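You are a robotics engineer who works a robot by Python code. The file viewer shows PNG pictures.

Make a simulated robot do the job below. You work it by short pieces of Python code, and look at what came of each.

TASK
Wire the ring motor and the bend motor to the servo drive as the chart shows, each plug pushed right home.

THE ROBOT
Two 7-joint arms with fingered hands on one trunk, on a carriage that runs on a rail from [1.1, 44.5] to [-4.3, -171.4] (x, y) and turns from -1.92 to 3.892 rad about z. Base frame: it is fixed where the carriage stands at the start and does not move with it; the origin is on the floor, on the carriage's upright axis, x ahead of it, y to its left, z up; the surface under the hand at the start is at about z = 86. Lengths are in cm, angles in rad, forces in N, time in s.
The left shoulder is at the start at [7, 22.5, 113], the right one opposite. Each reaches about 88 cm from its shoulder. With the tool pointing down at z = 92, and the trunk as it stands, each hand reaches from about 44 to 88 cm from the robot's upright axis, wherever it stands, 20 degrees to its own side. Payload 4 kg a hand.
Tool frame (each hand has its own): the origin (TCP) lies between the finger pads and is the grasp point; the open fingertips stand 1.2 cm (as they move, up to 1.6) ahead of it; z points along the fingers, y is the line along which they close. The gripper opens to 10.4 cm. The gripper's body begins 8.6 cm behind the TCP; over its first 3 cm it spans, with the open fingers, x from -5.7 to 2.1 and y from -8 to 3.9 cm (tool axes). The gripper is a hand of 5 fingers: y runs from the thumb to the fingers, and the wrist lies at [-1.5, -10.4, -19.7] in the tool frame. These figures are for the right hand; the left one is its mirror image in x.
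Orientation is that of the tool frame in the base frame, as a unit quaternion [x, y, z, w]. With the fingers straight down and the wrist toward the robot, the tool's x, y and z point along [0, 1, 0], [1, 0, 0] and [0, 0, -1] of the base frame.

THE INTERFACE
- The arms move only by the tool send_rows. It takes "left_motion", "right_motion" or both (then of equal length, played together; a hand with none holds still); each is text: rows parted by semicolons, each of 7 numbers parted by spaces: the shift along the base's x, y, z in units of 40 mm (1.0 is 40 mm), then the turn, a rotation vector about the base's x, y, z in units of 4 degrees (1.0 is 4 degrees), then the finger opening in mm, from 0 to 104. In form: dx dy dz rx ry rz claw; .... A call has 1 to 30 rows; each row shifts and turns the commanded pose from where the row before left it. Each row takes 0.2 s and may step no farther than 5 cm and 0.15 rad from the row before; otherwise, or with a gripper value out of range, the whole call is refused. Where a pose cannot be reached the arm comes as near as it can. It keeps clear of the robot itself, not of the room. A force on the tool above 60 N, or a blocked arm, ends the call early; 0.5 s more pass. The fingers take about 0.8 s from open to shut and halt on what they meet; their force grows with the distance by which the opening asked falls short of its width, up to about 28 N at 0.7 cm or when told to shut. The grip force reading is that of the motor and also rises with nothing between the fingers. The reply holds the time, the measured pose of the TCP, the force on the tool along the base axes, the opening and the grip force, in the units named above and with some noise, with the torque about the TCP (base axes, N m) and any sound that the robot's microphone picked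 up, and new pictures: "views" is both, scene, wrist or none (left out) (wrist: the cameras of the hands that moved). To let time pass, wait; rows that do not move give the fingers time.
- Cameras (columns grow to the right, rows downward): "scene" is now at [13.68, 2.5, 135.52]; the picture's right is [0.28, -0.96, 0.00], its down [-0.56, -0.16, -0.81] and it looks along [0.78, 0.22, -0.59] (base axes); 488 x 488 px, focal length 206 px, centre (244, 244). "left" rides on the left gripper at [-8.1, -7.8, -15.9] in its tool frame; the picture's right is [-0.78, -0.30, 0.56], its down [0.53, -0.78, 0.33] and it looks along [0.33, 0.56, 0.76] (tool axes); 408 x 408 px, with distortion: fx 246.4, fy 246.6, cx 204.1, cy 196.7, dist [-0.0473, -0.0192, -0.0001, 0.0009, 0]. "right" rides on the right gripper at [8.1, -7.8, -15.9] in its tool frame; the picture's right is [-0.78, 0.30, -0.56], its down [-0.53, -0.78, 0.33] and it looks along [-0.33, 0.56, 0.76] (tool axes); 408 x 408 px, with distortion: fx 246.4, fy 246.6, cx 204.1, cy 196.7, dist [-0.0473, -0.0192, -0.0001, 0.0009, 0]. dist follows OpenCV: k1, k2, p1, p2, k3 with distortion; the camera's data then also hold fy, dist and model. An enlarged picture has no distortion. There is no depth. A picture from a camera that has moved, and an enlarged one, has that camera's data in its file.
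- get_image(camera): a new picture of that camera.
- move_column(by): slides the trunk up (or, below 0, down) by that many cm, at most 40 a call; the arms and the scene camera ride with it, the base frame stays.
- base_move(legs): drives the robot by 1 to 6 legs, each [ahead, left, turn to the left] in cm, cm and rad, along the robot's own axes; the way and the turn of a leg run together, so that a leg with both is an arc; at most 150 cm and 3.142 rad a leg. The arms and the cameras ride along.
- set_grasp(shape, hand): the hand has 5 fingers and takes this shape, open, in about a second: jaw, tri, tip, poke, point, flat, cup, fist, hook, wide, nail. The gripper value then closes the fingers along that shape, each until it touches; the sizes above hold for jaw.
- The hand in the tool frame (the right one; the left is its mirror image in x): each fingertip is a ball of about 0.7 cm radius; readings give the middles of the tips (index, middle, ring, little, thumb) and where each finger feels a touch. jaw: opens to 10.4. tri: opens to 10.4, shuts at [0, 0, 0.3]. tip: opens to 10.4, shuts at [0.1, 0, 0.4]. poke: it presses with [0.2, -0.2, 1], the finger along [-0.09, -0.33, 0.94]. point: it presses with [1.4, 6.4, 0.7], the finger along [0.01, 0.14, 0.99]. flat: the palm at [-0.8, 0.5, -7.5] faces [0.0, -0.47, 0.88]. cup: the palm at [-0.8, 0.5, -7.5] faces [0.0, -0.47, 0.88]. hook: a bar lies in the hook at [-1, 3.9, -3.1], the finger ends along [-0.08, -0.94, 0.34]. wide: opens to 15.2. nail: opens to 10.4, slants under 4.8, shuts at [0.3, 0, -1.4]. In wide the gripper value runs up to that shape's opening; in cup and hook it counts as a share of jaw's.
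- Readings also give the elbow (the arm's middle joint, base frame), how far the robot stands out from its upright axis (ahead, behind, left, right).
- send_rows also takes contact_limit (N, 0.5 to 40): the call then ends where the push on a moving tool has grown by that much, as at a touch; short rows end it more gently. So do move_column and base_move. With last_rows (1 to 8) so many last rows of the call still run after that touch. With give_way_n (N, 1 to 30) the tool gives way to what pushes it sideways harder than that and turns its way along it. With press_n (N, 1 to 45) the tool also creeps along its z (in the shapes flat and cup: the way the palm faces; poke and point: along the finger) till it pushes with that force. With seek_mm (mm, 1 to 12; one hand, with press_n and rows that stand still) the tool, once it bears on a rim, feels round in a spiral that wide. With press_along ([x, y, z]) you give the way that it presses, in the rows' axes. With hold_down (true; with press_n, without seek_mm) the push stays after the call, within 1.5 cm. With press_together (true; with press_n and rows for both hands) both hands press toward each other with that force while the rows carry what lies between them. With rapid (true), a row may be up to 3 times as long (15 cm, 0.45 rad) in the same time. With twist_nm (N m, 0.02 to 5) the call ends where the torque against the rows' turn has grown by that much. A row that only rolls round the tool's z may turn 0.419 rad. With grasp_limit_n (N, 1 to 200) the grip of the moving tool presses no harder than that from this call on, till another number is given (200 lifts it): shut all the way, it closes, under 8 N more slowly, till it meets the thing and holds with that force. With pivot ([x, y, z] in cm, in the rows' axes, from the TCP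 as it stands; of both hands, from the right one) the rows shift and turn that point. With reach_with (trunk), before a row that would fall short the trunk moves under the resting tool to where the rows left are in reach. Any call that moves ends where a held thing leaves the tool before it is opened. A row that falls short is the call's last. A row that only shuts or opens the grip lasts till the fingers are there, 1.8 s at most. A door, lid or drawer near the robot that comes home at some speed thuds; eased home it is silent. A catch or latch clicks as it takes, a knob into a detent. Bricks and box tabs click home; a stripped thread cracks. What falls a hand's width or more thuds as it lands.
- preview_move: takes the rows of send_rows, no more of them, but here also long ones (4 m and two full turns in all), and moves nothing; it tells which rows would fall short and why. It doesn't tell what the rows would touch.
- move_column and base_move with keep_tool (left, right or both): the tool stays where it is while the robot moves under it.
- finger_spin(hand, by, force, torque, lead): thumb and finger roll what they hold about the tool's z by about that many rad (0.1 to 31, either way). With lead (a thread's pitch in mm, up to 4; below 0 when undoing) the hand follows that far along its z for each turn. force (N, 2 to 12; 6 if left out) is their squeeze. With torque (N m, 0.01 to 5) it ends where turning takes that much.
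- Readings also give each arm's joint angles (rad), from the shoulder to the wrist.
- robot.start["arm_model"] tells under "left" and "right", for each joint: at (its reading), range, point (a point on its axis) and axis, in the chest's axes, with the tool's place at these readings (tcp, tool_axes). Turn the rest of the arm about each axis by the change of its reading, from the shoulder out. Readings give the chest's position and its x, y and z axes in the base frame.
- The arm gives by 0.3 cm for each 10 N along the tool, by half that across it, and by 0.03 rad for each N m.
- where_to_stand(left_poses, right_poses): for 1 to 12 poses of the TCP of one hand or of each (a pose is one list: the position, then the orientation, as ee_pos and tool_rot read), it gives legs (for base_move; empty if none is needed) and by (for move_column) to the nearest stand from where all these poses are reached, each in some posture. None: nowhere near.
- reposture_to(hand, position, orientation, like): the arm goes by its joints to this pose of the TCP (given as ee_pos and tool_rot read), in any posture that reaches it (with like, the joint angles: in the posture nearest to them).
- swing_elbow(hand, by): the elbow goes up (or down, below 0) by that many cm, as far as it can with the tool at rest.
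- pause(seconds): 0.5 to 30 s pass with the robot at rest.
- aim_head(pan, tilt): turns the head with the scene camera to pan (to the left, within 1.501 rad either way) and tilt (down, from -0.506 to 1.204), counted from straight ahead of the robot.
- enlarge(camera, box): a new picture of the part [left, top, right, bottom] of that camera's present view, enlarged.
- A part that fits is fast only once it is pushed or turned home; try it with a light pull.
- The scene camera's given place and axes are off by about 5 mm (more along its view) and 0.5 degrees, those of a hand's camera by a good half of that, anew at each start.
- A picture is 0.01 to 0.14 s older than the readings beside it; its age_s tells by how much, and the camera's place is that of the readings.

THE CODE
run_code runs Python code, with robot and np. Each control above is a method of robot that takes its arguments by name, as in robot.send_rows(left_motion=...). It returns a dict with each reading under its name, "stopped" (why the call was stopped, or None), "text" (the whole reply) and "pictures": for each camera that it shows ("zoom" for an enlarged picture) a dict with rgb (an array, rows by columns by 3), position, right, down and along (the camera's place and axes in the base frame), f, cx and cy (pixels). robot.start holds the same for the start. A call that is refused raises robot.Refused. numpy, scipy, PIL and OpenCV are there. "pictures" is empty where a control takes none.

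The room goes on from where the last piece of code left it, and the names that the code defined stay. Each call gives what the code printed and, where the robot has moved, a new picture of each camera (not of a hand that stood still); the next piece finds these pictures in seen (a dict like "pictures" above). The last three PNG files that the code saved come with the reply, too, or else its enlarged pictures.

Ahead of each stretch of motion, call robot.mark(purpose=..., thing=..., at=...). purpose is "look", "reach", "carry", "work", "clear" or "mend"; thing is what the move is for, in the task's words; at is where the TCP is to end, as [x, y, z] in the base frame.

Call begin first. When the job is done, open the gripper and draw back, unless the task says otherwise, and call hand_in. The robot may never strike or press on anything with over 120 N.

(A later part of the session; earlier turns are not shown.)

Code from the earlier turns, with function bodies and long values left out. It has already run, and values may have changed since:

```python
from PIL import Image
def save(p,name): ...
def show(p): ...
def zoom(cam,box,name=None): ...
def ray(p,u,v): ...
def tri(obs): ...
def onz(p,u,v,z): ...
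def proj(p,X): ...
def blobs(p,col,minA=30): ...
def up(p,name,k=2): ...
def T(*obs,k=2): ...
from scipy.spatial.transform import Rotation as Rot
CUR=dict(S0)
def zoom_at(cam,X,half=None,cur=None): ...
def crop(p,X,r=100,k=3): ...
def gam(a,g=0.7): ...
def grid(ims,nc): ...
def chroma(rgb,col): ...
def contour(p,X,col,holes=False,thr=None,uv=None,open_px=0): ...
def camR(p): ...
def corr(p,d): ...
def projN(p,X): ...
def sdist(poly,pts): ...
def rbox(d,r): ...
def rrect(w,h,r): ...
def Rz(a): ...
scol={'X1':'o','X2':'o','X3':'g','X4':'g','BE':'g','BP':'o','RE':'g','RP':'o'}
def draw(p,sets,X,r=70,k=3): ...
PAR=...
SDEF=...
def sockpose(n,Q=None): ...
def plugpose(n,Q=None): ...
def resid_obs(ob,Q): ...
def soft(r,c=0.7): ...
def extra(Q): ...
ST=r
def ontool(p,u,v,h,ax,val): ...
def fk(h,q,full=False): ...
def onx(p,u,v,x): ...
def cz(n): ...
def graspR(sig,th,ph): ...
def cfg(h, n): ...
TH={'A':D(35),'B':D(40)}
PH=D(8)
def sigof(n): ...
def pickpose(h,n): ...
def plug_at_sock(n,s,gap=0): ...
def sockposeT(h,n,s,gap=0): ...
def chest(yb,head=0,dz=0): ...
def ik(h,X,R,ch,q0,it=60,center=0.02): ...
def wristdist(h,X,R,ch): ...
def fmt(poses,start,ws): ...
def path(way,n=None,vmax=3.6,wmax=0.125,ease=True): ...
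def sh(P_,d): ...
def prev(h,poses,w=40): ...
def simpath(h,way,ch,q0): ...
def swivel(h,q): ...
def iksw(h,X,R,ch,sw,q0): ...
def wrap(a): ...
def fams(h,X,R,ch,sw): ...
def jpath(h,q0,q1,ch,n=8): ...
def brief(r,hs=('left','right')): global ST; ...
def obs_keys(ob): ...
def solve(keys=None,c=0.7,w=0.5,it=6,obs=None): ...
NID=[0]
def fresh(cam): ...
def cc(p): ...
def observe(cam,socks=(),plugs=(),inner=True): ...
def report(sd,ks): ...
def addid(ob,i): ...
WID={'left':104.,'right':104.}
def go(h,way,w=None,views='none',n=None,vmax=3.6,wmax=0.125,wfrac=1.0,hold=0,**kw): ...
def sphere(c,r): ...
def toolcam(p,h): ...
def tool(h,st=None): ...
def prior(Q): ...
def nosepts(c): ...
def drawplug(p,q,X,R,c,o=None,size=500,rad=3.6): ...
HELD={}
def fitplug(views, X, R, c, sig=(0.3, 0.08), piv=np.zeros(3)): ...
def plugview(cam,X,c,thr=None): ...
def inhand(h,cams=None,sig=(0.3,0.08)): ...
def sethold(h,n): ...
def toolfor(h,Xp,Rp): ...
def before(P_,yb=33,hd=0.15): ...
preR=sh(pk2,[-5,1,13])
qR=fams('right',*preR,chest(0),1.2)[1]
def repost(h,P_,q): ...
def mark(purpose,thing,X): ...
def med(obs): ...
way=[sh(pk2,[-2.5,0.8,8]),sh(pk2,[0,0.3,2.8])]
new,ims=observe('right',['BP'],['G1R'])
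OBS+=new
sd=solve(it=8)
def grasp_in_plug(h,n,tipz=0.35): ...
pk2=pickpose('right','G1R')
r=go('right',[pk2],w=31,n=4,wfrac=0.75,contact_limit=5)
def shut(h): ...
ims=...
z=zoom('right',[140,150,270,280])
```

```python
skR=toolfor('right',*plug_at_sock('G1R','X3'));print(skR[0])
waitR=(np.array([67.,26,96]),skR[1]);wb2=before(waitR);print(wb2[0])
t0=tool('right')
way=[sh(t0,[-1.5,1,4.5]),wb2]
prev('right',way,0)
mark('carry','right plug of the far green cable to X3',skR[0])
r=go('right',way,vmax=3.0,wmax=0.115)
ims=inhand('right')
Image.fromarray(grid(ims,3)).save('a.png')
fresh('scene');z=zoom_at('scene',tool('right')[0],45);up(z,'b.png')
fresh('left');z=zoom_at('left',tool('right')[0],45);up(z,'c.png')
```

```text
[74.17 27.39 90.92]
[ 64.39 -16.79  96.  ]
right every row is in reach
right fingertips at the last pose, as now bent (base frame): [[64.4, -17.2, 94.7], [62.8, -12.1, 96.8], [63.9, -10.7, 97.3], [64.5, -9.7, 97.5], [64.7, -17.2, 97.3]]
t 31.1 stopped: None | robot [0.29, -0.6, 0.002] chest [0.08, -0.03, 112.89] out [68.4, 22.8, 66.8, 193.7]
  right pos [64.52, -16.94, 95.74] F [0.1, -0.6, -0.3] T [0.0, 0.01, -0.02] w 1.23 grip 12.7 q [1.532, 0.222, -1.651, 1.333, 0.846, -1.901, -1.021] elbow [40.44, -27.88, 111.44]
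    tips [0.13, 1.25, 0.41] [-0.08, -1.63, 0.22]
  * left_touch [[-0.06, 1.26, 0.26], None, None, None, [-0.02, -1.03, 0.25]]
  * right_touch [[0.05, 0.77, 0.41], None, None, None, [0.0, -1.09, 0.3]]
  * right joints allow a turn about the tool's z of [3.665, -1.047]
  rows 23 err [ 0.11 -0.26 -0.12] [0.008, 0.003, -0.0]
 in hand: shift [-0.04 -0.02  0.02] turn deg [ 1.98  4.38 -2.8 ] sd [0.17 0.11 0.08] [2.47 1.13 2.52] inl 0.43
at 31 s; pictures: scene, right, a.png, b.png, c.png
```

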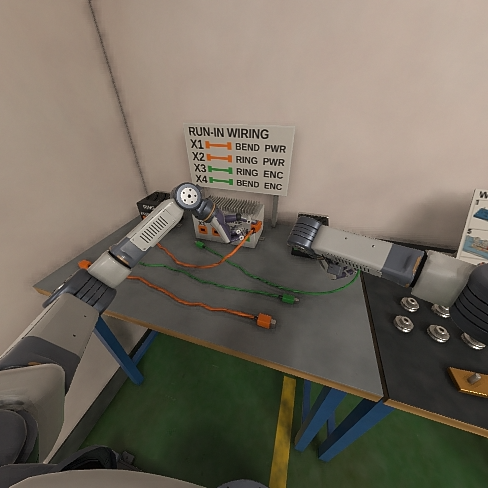

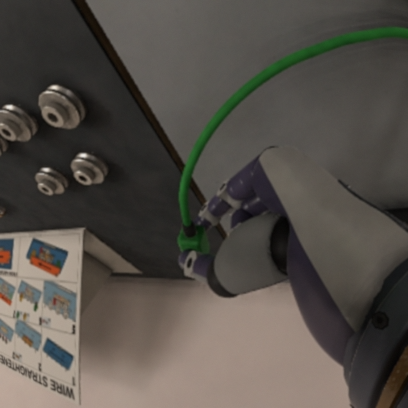

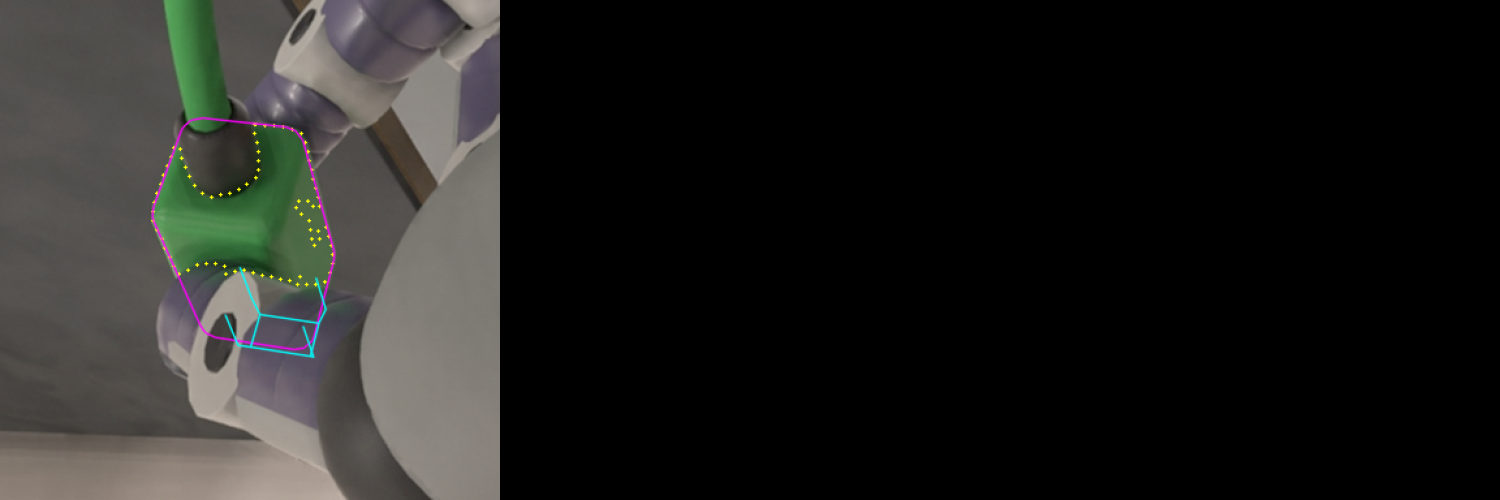

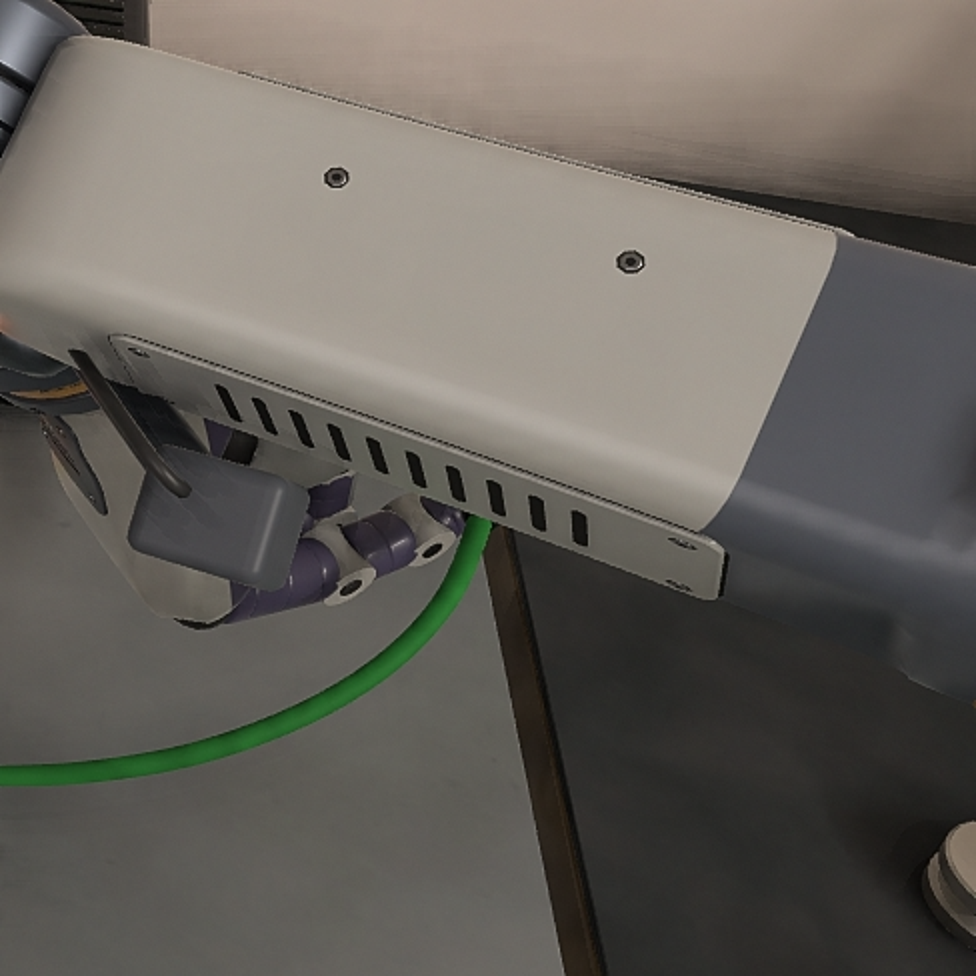

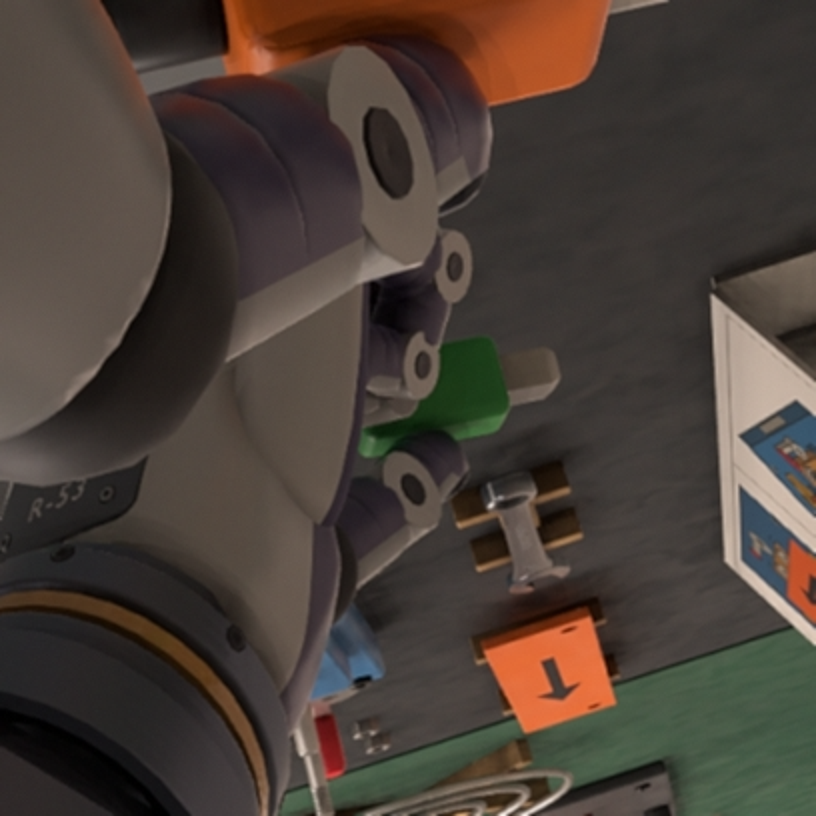

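```python
fresh('scene');zs=zoom('scene',[150,195,290,335]);up(zs,'a.png')
zs2=zoom('scene',[160,205,242,287]);zs2['cam']='scene';up(zs2,'b.png')
up(fresh('left'),'c.png')
print(onz(cc(dict(CUR['scene'],cam='scene')),200,244,86.9))
```

```text
[72.59 38.5  86.9 ]
at 31 s; pictures: a.png, b.png, c.png
```

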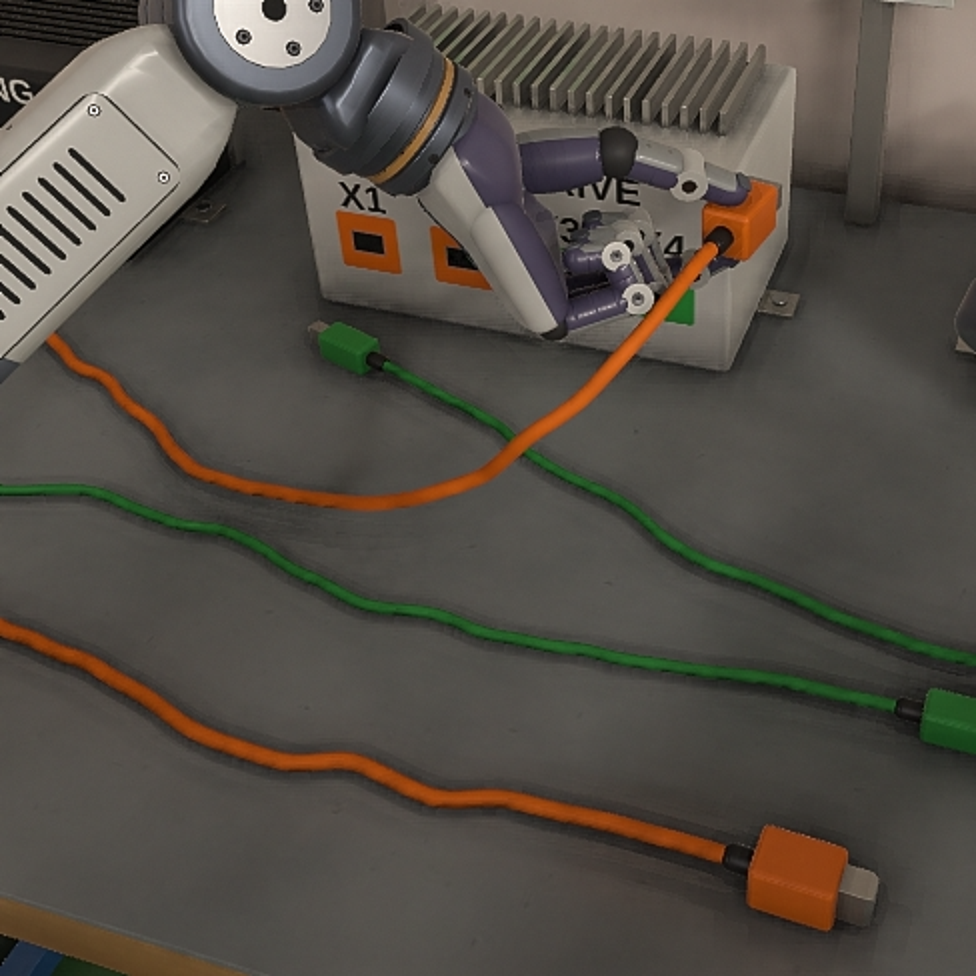

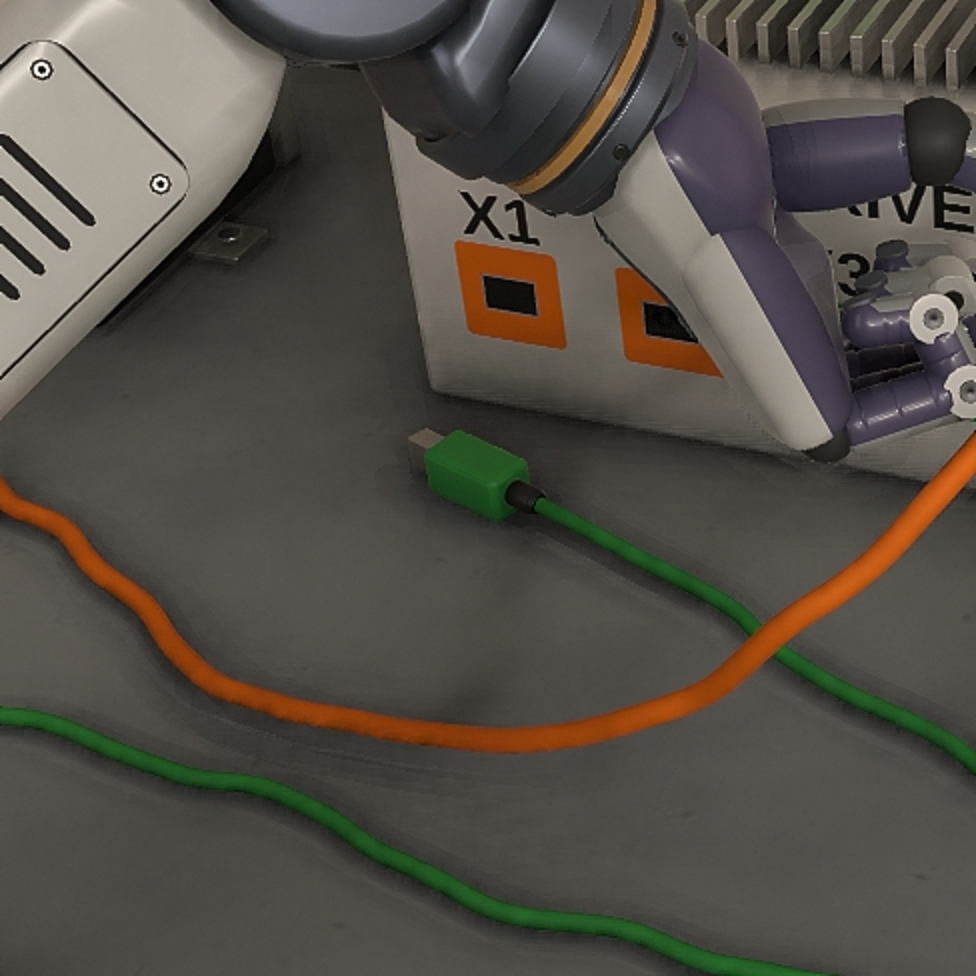

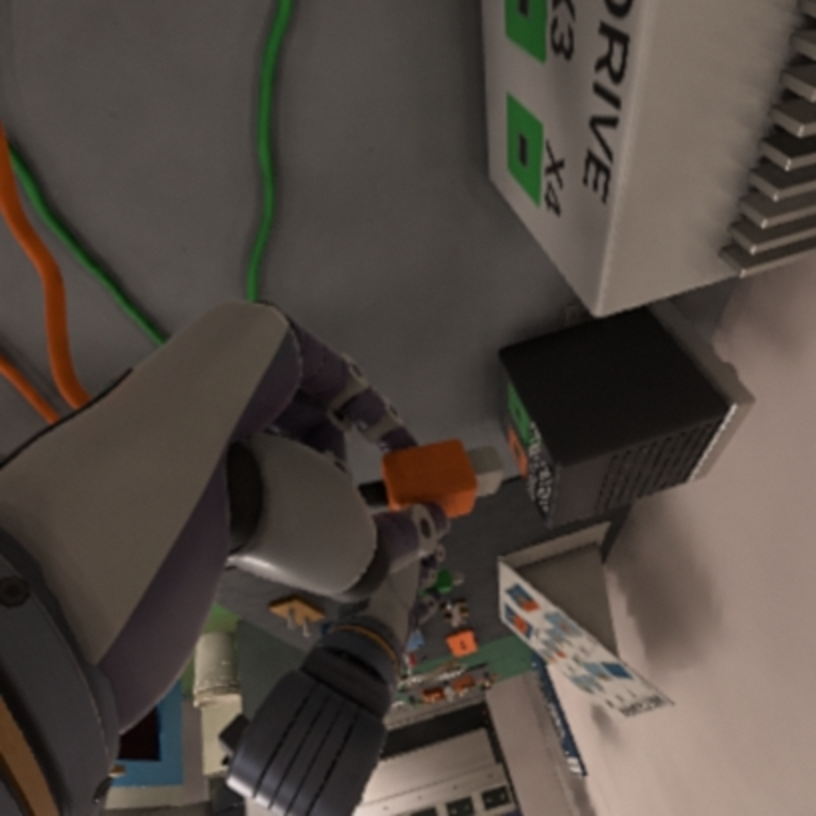

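```python
mark('carry','right plug of the far green cable to X3',[67,24,96])
r=robot.base_move(legs=[[0.8,31,0],[0,0,0.15]]);brief(r)
print(tool('left')[0],tool('right')[0])
up(fresh('scene'),'a.png')
```

```text
t 34.2 stopped: None | robot [0.69, 30.62, 0.143] chest [0.82, 30.73, 112.96] out [68.4, 49.9, 51.7, 223.1]
  left pos [64.97, 55.16, 101.96] F [0.8, 0.0, -0.3] T [0.0, -0.01, 0.01] w 1.79 grip 28.3 q [1.058, 0.709, -0.696, 1.482, 1.569, -1.307, 2.559] elbow [25.49, 78.37, 101.11]
    tips [0.1, 1.65, 0.38] [0.01, -1.58, 0.28]
  right pos [67.04, 23.19, 95.88] F [-0.9, 1.1, -0.3] T [-0.01, 0.03, 0.04] w 1.21 grip 12.8 q [1.532, 0.22, -1.649, 1.333, 0.848, -1.902, -1.021] elbow [44.93, 8.54, 111.57]
    tips [0.13, 1.25, 0.41] [-0.08, -1.63, 0.22]
  * left_touch [[-0.03, 1.32, 0.26], None, None, None, [-0.01, -1.03, 0.24]]
  * right_touch [[0.1, 0.76, 0.39], None, None, None, [0.05, -1.07, 0.32]]
[ 65.09  55.37 101.76] [66.92 23.29 96.  ]
at 34 s; pictures: scene, right, left, a.png
```

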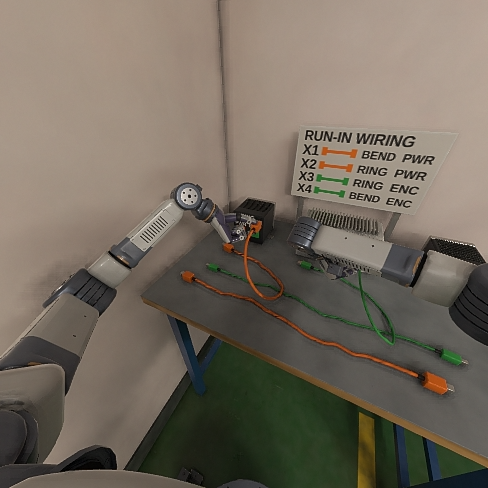

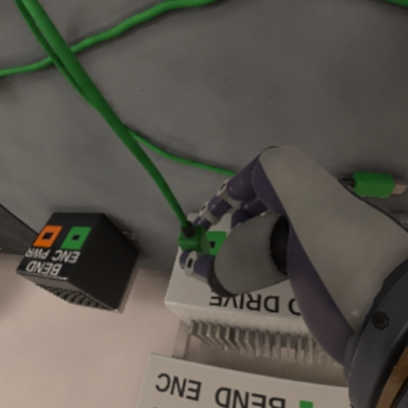

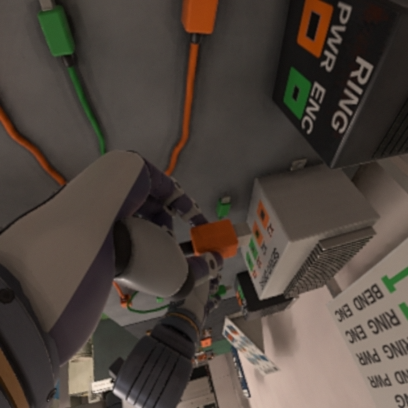

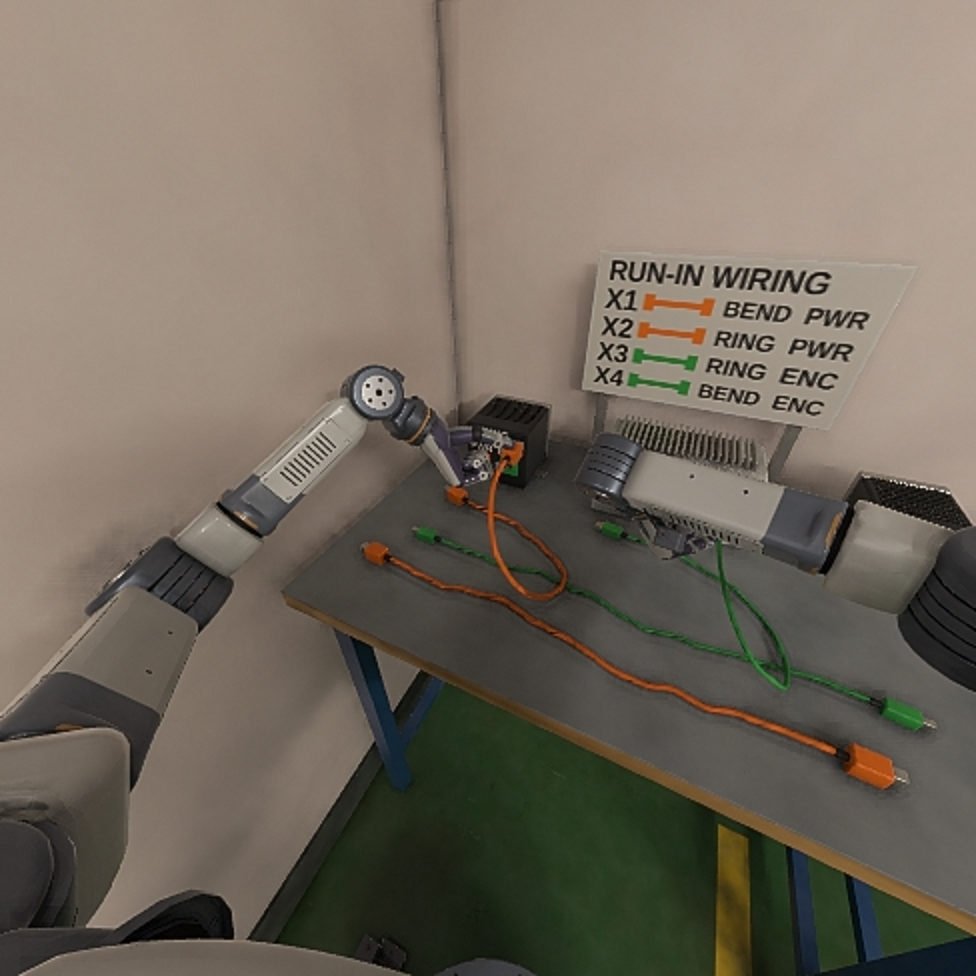

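```python
for ob in OBS: ob[3]['base']='base0'
PAR['base0']=np.zeros(6)
def basecorr(p,b):
    R=Rot.from_rotvec(b[3:]).as_matrix();c=np.array([70,30,90.]);q=dict(p)
    q['position']=c+R@(p['position']-c)+b[:3]
    for k in('right','down','along'): q[k]=R@p[k]
    return q
def resid_obs(ob,Q):
    kind,n,cam,p,data=ob;q=corr(p,Q['cam_'+cam])
    if 'id' in p: q=corr(q,Q['e_%d'%p['id']])
    if 'base' in p: q=basecorr(q,Q[p['base']])
    if kind=='sock':
        X,R=sockpose(n,Q);o,h=data;r=[]
        if o is not None: r.append(sdist(projN(q,X+rrect(*Q['sq'],0.15)@R.T),o))
        if h is not None: r.append(sdist(projN(q,X+rrect(*Q['h'+scol[n]],0.05)@R.T),h))
        return np.concatenate(r)
    X,R=plugpose(n,Q)
    return sdist(projN(q,X+rbox(Q['d'+n[0].lower()],Q['r'][0])@R.T),data)
def obs_keys(ob):
    kind,n,cam,p,data=ob;ks=['cam_'+cam]
    if 'id' in p: ks.append('e_%d'%p['id'])
    if 'base' in p: ks.append(p['base'])
    if kind=='sock': ks+=[SDEF[n][0],'sq','h'+scol[n]]
    elif kind=='plug': ks+=[n,'tz','d'+n[0].lower(),'r']
    return ks
def prior(Q):
    r=[Q['cam_scene']/[.4,.4,.6,.007,.007,.007]]+[Q['cam_'+c]/[.22,.22,.3,.004,.004,.004] for c in('left','right')]
    r+=[Q[k]/[.07,.07,.07,.002,.002,.002] for k in Q if k.startswith('e_')]
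    r+=[Q[k]/[.5,.5,.03,.0005,.0005,.01] for k in Q if k.startswith('base')]
    return np.concatenate(r)
def retire(n):
    # keep old views of a plug that has since moved under another name
    k=n+'_%d'%len(PAR);PAR[k]=PAR[n].copy()
    for i,ob in enumerate(OBS):
        if ob[0]=='plug' and ob[1]==n: OBS[i]=('plug',k)+ob[2:]
for n in('G1L','O1L','G2R','G2L'): retire(n)
ps=cc(dict(fresh('scene'),cam='scene'))
PAR['G1L'][:2]=onz(ps,305,265,86.9)[:2];PAR['G1L'][2]=1.3
PAR['O1L'][:2]=onz(ps,228,247.5,87.2)[:2]
print(PAR['G1L'],PAR['O1L'])
n1,i1=observe('left',['RP','RE','X1'],['G2L']);n2,i2=observe('right',['BE','BP'],['G1L']);n3,i3=observe('scene',[],['G1L','O1L','G2L','O2L','G2R','O2R'])
print(med(n1),med(n2),med(n3))
Image.fromarray(grid(i1+i2+i3,5)).save('a.png')
```

```text
[71.4  37.93  1.3 ] [69.22 67.44  1.53]
[1.34, 3.51, 1.48, 4.08] [4.39, 3.23, 12.56] [2.03, 2.89, 0.2, 1.18, 20.69, 1.3]
at 34 s; pictures: a.png
```

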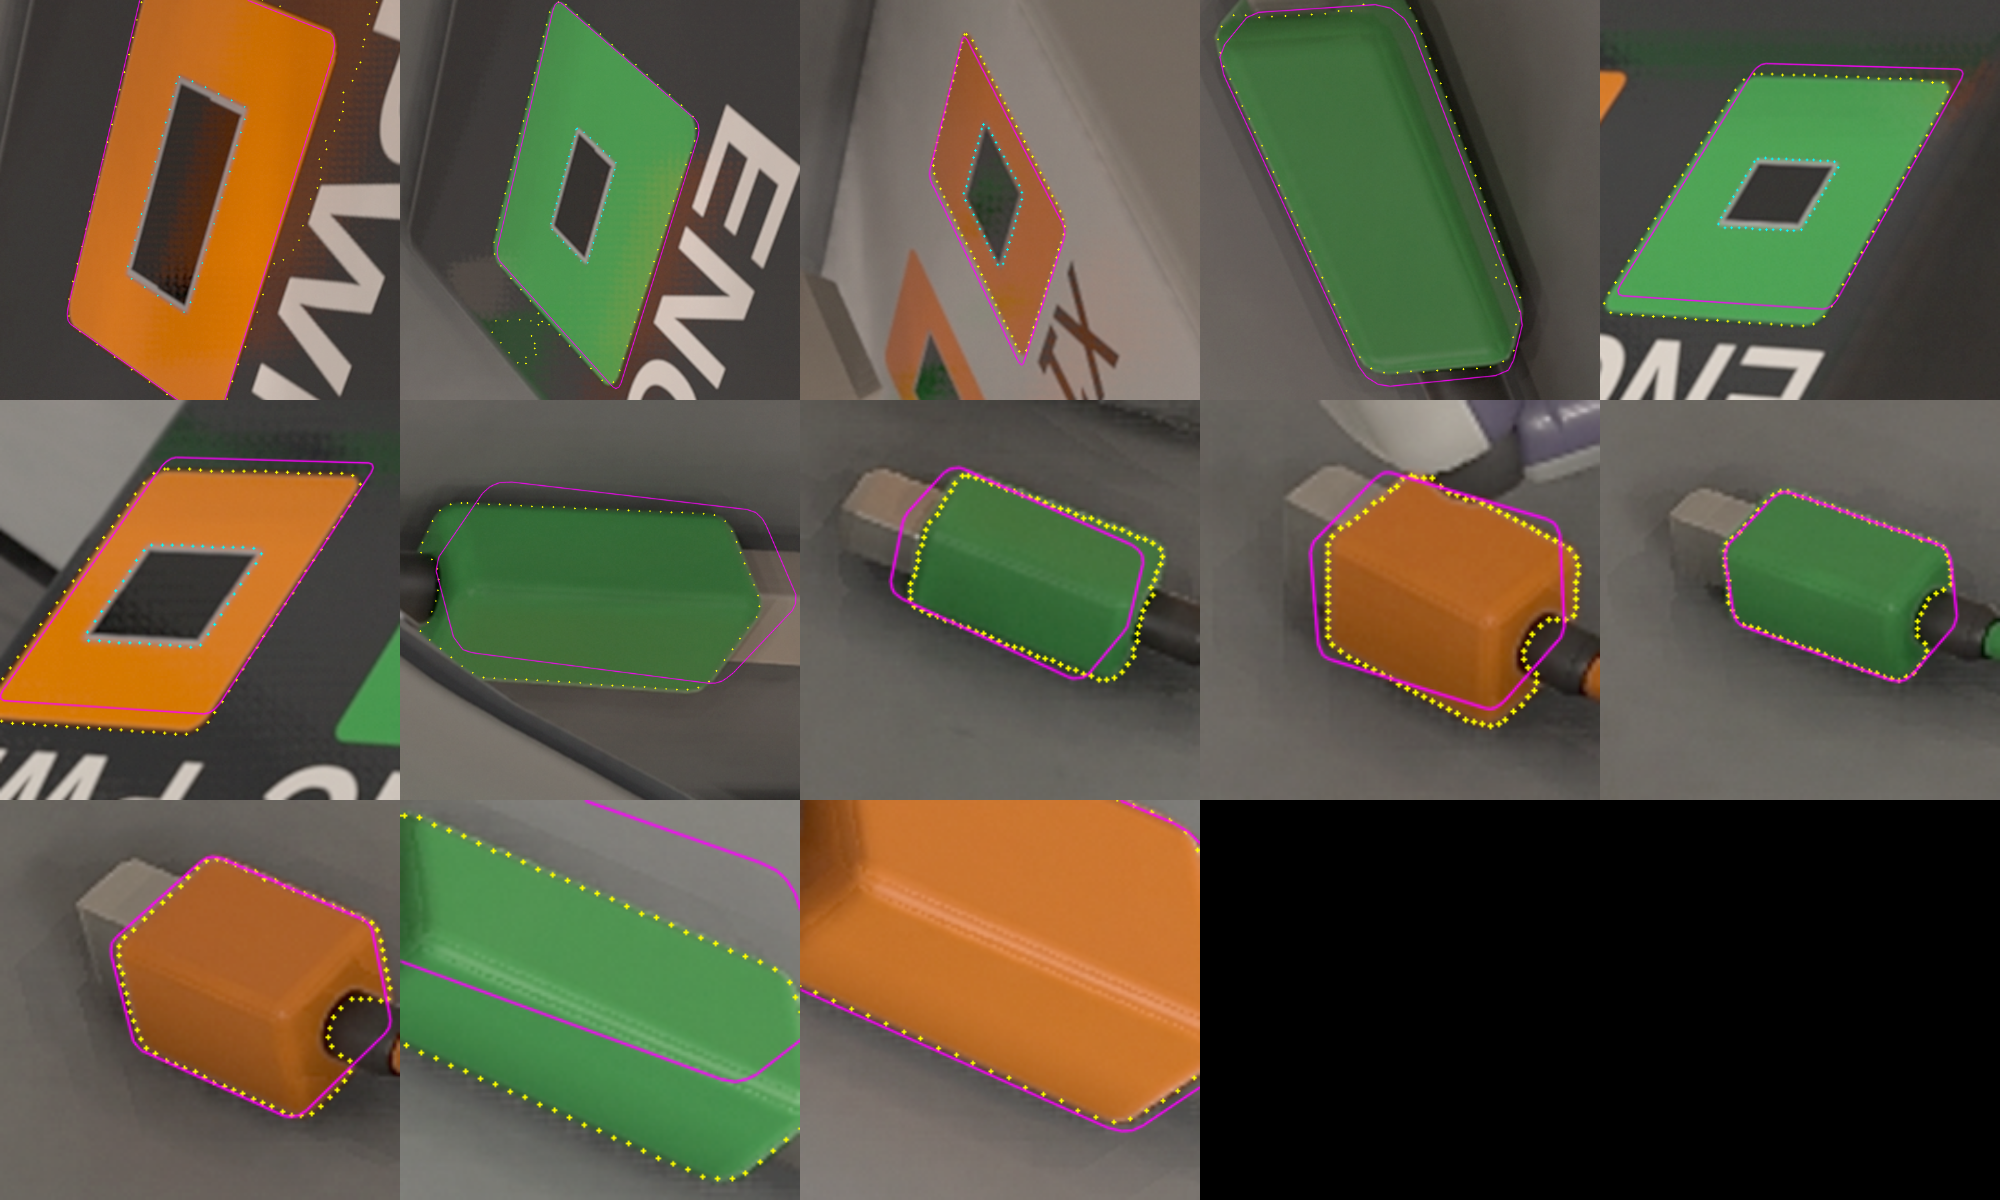

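```python
def clean(ob):
    kind,n,cam,p,data=ob;W=p['rgb'].shape[0]
    f=lambda a: None if a is None else a[(a.min(1)>2)&(a.max(1)<W-2)]
    return (kind,n,cam,p,(f(data[0]),f(data[1])) if kind=='sock' else f(data))
OBS[:]=[clean(o) for o in OBS]
new=[clean(o) for o in n1+n2+n3];OBS+=new
sd=solve(it=10);report(sd,['base0','cam_scene','cam_left','cam_right','tz','drive','ring','bend','G1L','O1L','G2L','G2R','O2L','O2R']+['e_%d'%i for i in range(NID[0]-2,NID[0]+1)]);print(med(new))
ims=inhand('right');print(HELD['right'])
Image.fromarray(grid(ims,3)).save('a.png')
```

```text
base0 [0.047, 0.02, 0.001, 0.0, 0.0, -0.0] +- [0.079, 0.091, 0.028, 0.0, 0.0, 0.002]
cam_scene [-0.144, 0.008, -0.957, -0.003, -0.003, 0.007] +- [0.113, 0.109, 0.118, 0.002, 0.002, 0.002]
cam_left [0.21, 0.045, 0.048, 0.002, -0.0, 0.002] +- [0.081, 0.063, 0.108, 0.002, 0.002, 0.001]
cam_right [-0.015, 0.145, 0.219, -0.003, 0.003, -0.001] +- [0.066, 0.073, 0.119, 0.002, 0.002, 0.001]
tz [85.971] +- [0.082]
drive [76.761, 29.714, -0.025, 90.946, 6.002] +- [0.1, 0.089, 0.002, 0.08, 0.006]
ring [77.562, 62.698, -0.023, 90.958, 6.001] +- [0.107, 0.09, 0.003, 0.082, 0.009]
bend [75.887, -3.253, -0.028, 90.961, 5.987] +- [0.118, 0.097, 0.002, 0.079, 0.008]
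G1L [71.488, 37.606, 1.409] +- [0.111, 0.085, 0.014]
O1L [69.138, 67.137, 1.33] +- [0.122, 0.106, 0.035]
G2L [57.308, 66.841, 1.524] +- [0.107, 0.093, 0.011]
G2R [53.313, 1.508, -1.722] +- [0.12, 0.103, 0.016]
O2L [49.818, 71.887, 1.496] +- [0.112, 0.101, 0.016]
O2R [45.171, 6.489, -1.644] +- [0.111, 0.095, 0.008]
e_11 [0.011, 0.043, -0.034, -0.001, -0.001, 0.0] +- [0.06, 0.058, 0.055, 0.002, 0.002, 0.002]
e_12 [0.014, -0.049, 0.065, 0.001, 0.002, 0.0] +- [0.061, 0.061, 0.057, 0.002, 0.002, 0.002]
e_13 [-0.014, -0.01, -0.022, 0.0, -0.0, 0.0] +- [0.065, 0.064, 0.061, 0.002, 0.002, 0.002]
[0.74, 0.54, 0.54, 1.03, 0.63, 0.64, 0.27, 0.14, 0.39, 0.18, 0.27, 0.11, 0.4]
 in hand: shift [-0.07  0.01  0.08] turn deg [ 0.7  -2.54  2.25] sd [0.17 0.12 0.07] [2.57 2.88 3.57] inl 0.40
('G1R', array([-0.21, -0.15,  0.8 ]), array([[-0.76,  0.02, -0.65],
       [-0.03,  1.  ,  0.06],
       [ 0.65,  0.07, -0.76]]))
at 34 s; pictures: a.png
```

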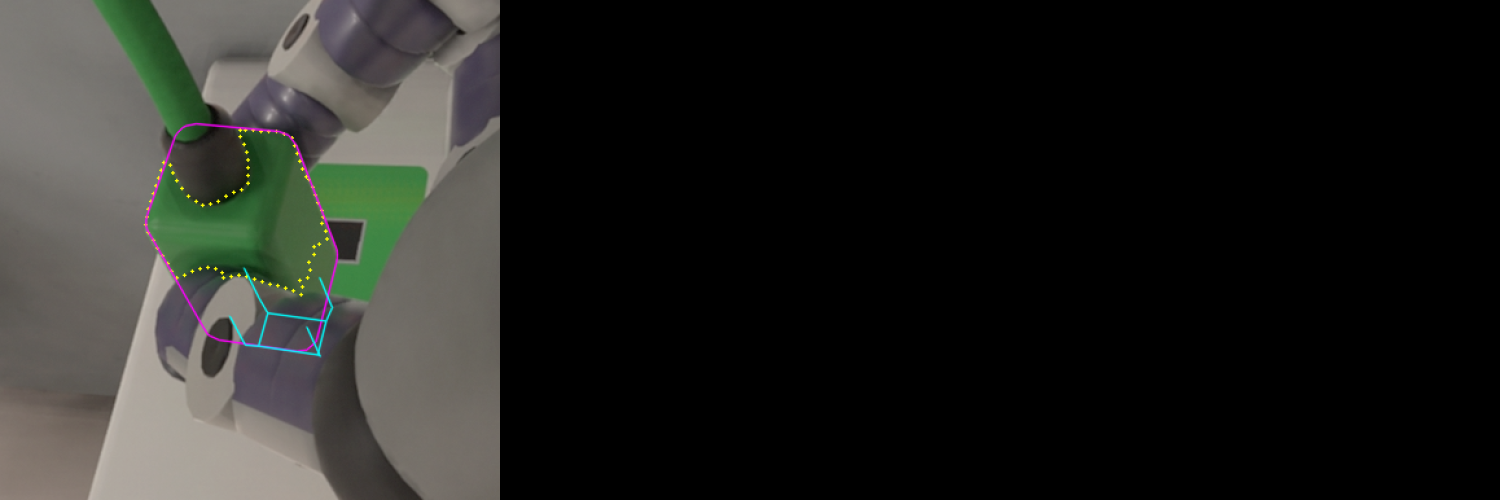

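```python
fresh('scene');zs=zoom_at('scene',tool('left')[0]+[-3,5,0],41);up(zs,'a.png')
fresh('left');zl=zoom_at('left',tool('right')[0],50);up(zl,'b.png')
fresh('scene');zs3=zoom_at('scene',tool('right')[0]+[0,5,-2],50);up(zs3,'c.png')
```

```text
at 34 s; pictures: a.png, b.png, c.png
```

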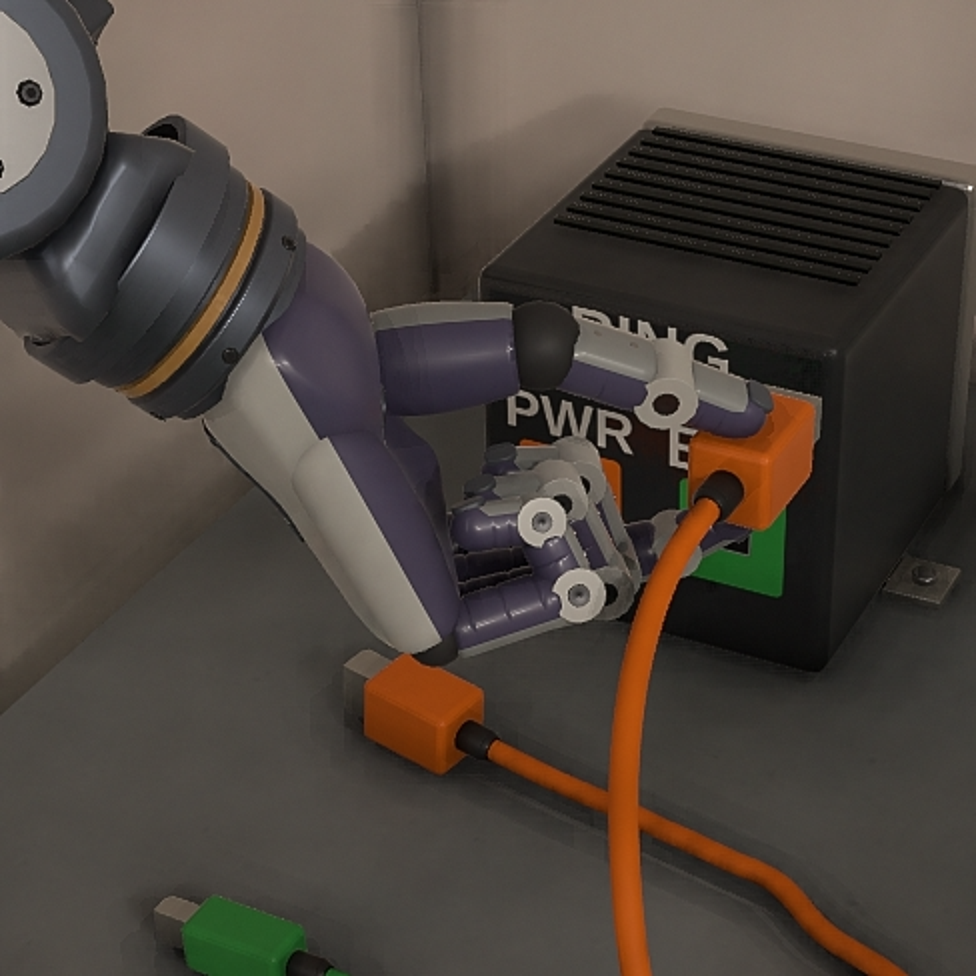

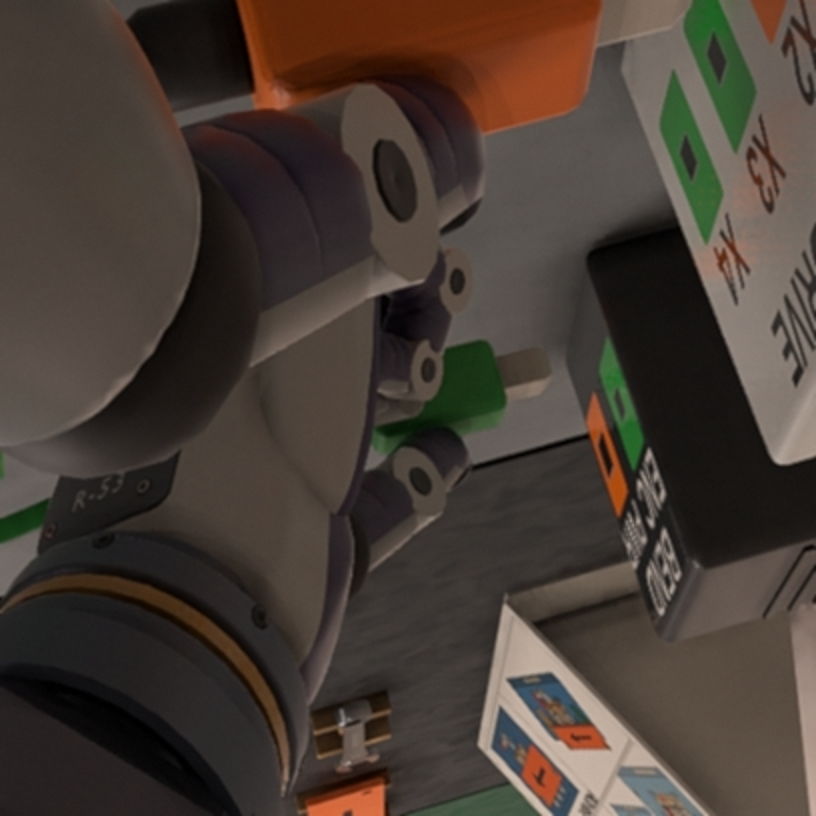

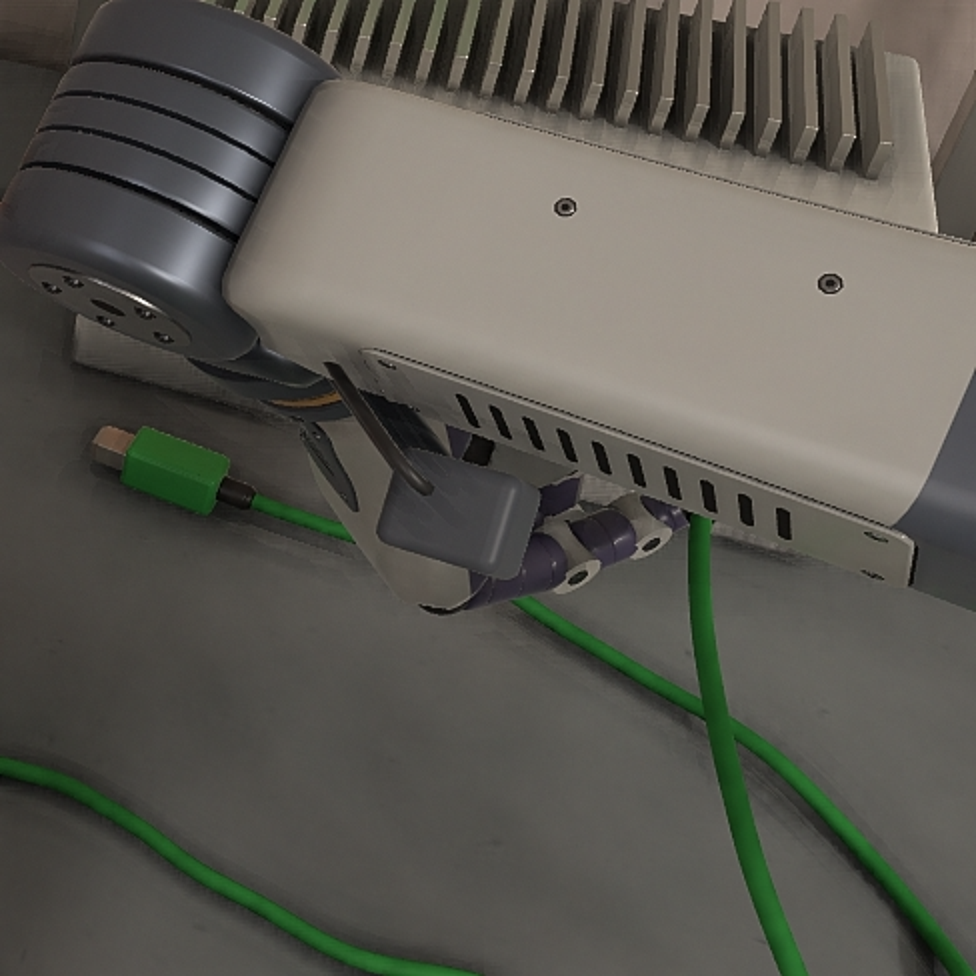

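```python
def ontool(p,u,v,h,ax,val):
    o,d=ray(cc(p),u,v);t,R=tool(h);o=R.T@(o-t);d=R.T@d
    return o+d*(val-o[ax])/d[ax]
for nm,uv,x in [('lit PIP screw',(579,595),5.4),('lit DIP screw',(541,521),4.7),('lit MCP cap',(435,666),5.2),('palm corner',(405,655),5.5),('thumb IP',(666,403),0.8),('lit tip',(470,527),3.6)]:
    print(nm,ontool(zs,uv[0]/2,uv[1]/2,'left',0,x))
def fitplug(views,X,R,c,sig=(0.3,0.08),piv=np.zeros(3),start=8):
    # views: dict(q,o,s,slack,nose,boot)
    B=rbox(PAR['d'+c],PAR['r'][0]);Np=nosepts(c);nv=len(views);x=np.zeros(6+2*nv)
    sp=np.broadcast_to(sig[0],3);sr=np.broadcast_to(sig[1],3)
    def pose(x):
        R2=R@Rot.from_rotvec(x[3:6]).as_matrix();return X+R@(x[:3]+piv)-R2@piv,R2
    def qv(x,i): return corr(views[i]['q'],np.r_[x[6+2*i:8+2*i],0,0,0,0])
    def res(x):
        X2,R2=pose(x);r=[];sure=[]
        for i,v in enumerate(views):
            q=qv(x,i)
            for key,M,su in(('o',B,0),('body',B,1),('nose',Np,1)):
                if v.get(key) is not None:
                    a=sdist(projN(q,X2+M@R2.T),np.array(v[key],float))/v['s'];r.append(a);sure.append(np.full(len(a),su))
            for Pm,uv in v.get('pts',[]):
                a=(projN(q,(X2+R2@Pm)[None])[0]-uv)/v['s'];r.append(a);sure.append(np.ones(2))
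        return np.concatenate(r),np.concatenate(sure)>0
    sig_all=np.r_[sp,sr,np.repeat([v['slack'] for v in views],2)];Pm=np.diag(1/sig_all**2)
    for cth in[t for t in(8,5,3,2,1.2) if t<=start]+[0.8,0.6,0.5,0.5,0.5]:
        r0,su=res(x);J=np.array([(res(x+1e-4*e)[0]-r0)/1e-4 for e in np.eye(len(x))]).T
        W=np.where(su,2.0,0.5/(1+(r0/np.where(r0<0,cth*0.7,cth*2))**2)**2)
        H=J.T@(J*W[:,None])+Pm;x=x-np.linalg.solve(H,J.T@(W*r0)+Pm@x)
    r0,su=res(x)
    return pose(x),x,np.sqrt(np.diag(np.linalg.inv(H))),float(np.mean(np.abs(r0)<0.8)),[qv(x,i) for i in range(nv)]
def mkview(p,X,c,own,auto=True,**kw):
    q=cc(p);dist=np.linalg.norm(X-p['position']);o=contour(p,X,c,uv=proj(q,X)) if auto else None
    return dict(p=p,q=q,o=o,s=max(1,p['f']/dist/25),slack=1e-3 if own else 0.12,**kw)
def plugpic(cam,X,c):
    p0=fresh(cam);dist=np.linalg.norm(X-p0['position']);half=int(max(41 if cam=='scene' else 34,p0['f']*3.8/dist))
    return zoom_at(cam,X,half)
def heldpose(h):
    n,t,Rg=HELD[h];Xt,Rt=tool(h);return Xt+Rt@t,Rt@Rg
def inhand(h,cams=None,sig=(0.3,0.08),views=(),start=8):
    n,t,Rg=HELD[h];c=n[0].lower();Xt,Rt=tool(h);X=Xt+Rt@t;R=Rt@Rg
    vs=[mkview(plugpic(cam,X,c),X,c,cam==h) for cam in ([h] if cams is None else cams)]+list(views)
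    (X2,R2),x,sd,inl,qs=fitplug(vs,X,R,c,sig,piv=np.array([-.45,0,0]),start=start)
    print(' in hand: shift',x[:3],'turn deg',np.rad2deg(x[3:6]),'sd',sd[:3],np.rad2deg(sd[3:6]),'inl %.2f'%inl,'slack',x[6:])
    HELD[h]=(n,Rt.T@(X2-Xt),Rt.T@R2)
    return [drawplug(v['p'],q,X2,R2,c,v['o']) for v,q in zip(vs,qs)]
X,R=heldpose('right')
vl=mkview(zl,X,'g',False,auto=False,nose=np.array([(500,353),(520,350),(538,347),(550,358),(552,374),(545,393),(525,398),(508,402)])/2,
   body=np.array([(450,346),(470,343),(486,341),(496,355),(502,385),(506,410),(496,426),(470,432),(400,449),(385,451),(374,440)])/2)
ims=inhand('right',views=[vl]);print(HELD['right'])
Image.fromarray(grid(ims,3)).save('a.png')
```

```text
lit PIP screw [ 5.4   0.23 -4.57]
lit DIP screw [ 4.7  -1.5  -5.51]
lit MCP cap [ 5.2   2.35 -8.03]
palm corner [ 5.5   1.76 -8.82]
thumb IP [ 0.8  -2.47 -1.74]
lit tip [ 3.6  -0.69 -7.07]
 in hand: shift [ 0.15  0.09 -0.01] turn deg [-2.51 -6.01 -2.54] sd [0.1  0.07 0.05] [1.19 1.21 0.59] inl 0.26 slack [ 0.   -0.   -0.01  0.19]
('G1R', array([-0.35, -0.07,  0.86]), array([[-0.82,  0.01, -0.57],
       [-0.07,  0.99,  0.11],
       [ 0.56,  0.13, -0.82]]))
at 34 s; pictures: a.png
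```

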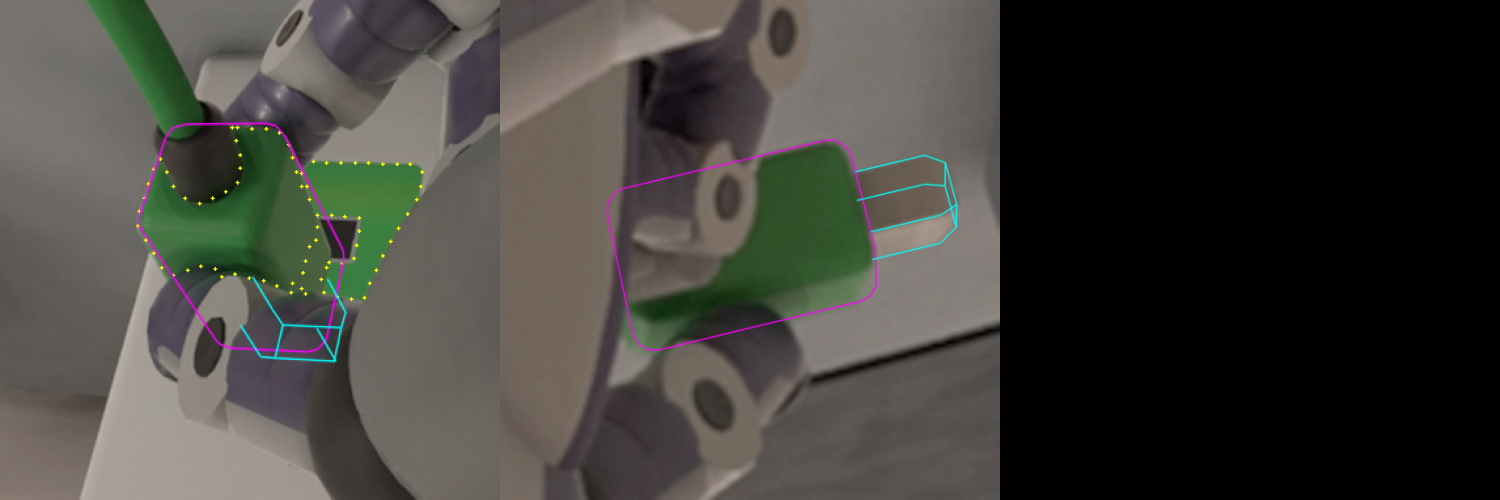

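```python
def big(p,X,rad,name,size=900,g=0.6,ov=None):
    r_=int(p['f']*rad/np.linalg.norm(X-p['position']));u,v=proj(p,X);u=int(u);v=int(v)
    im=Image.fromarray(p['rgb']).crop((u-r_,v-r_,u+r_,v+r_)).resize((size,size),Image.BICUBIC)
    Image.fromarray(gam(np.array(im),g)).save(name)
    return lambda pts: np.array(pts,float)*2*r_/size+[u-r_,v-r_]
X,R=heldpose('right');pr=plugpic('right',X,'g');f_r=big(pr,X,2.6,'a.png')
```

```text
at 34 s; pictures: a.png
```

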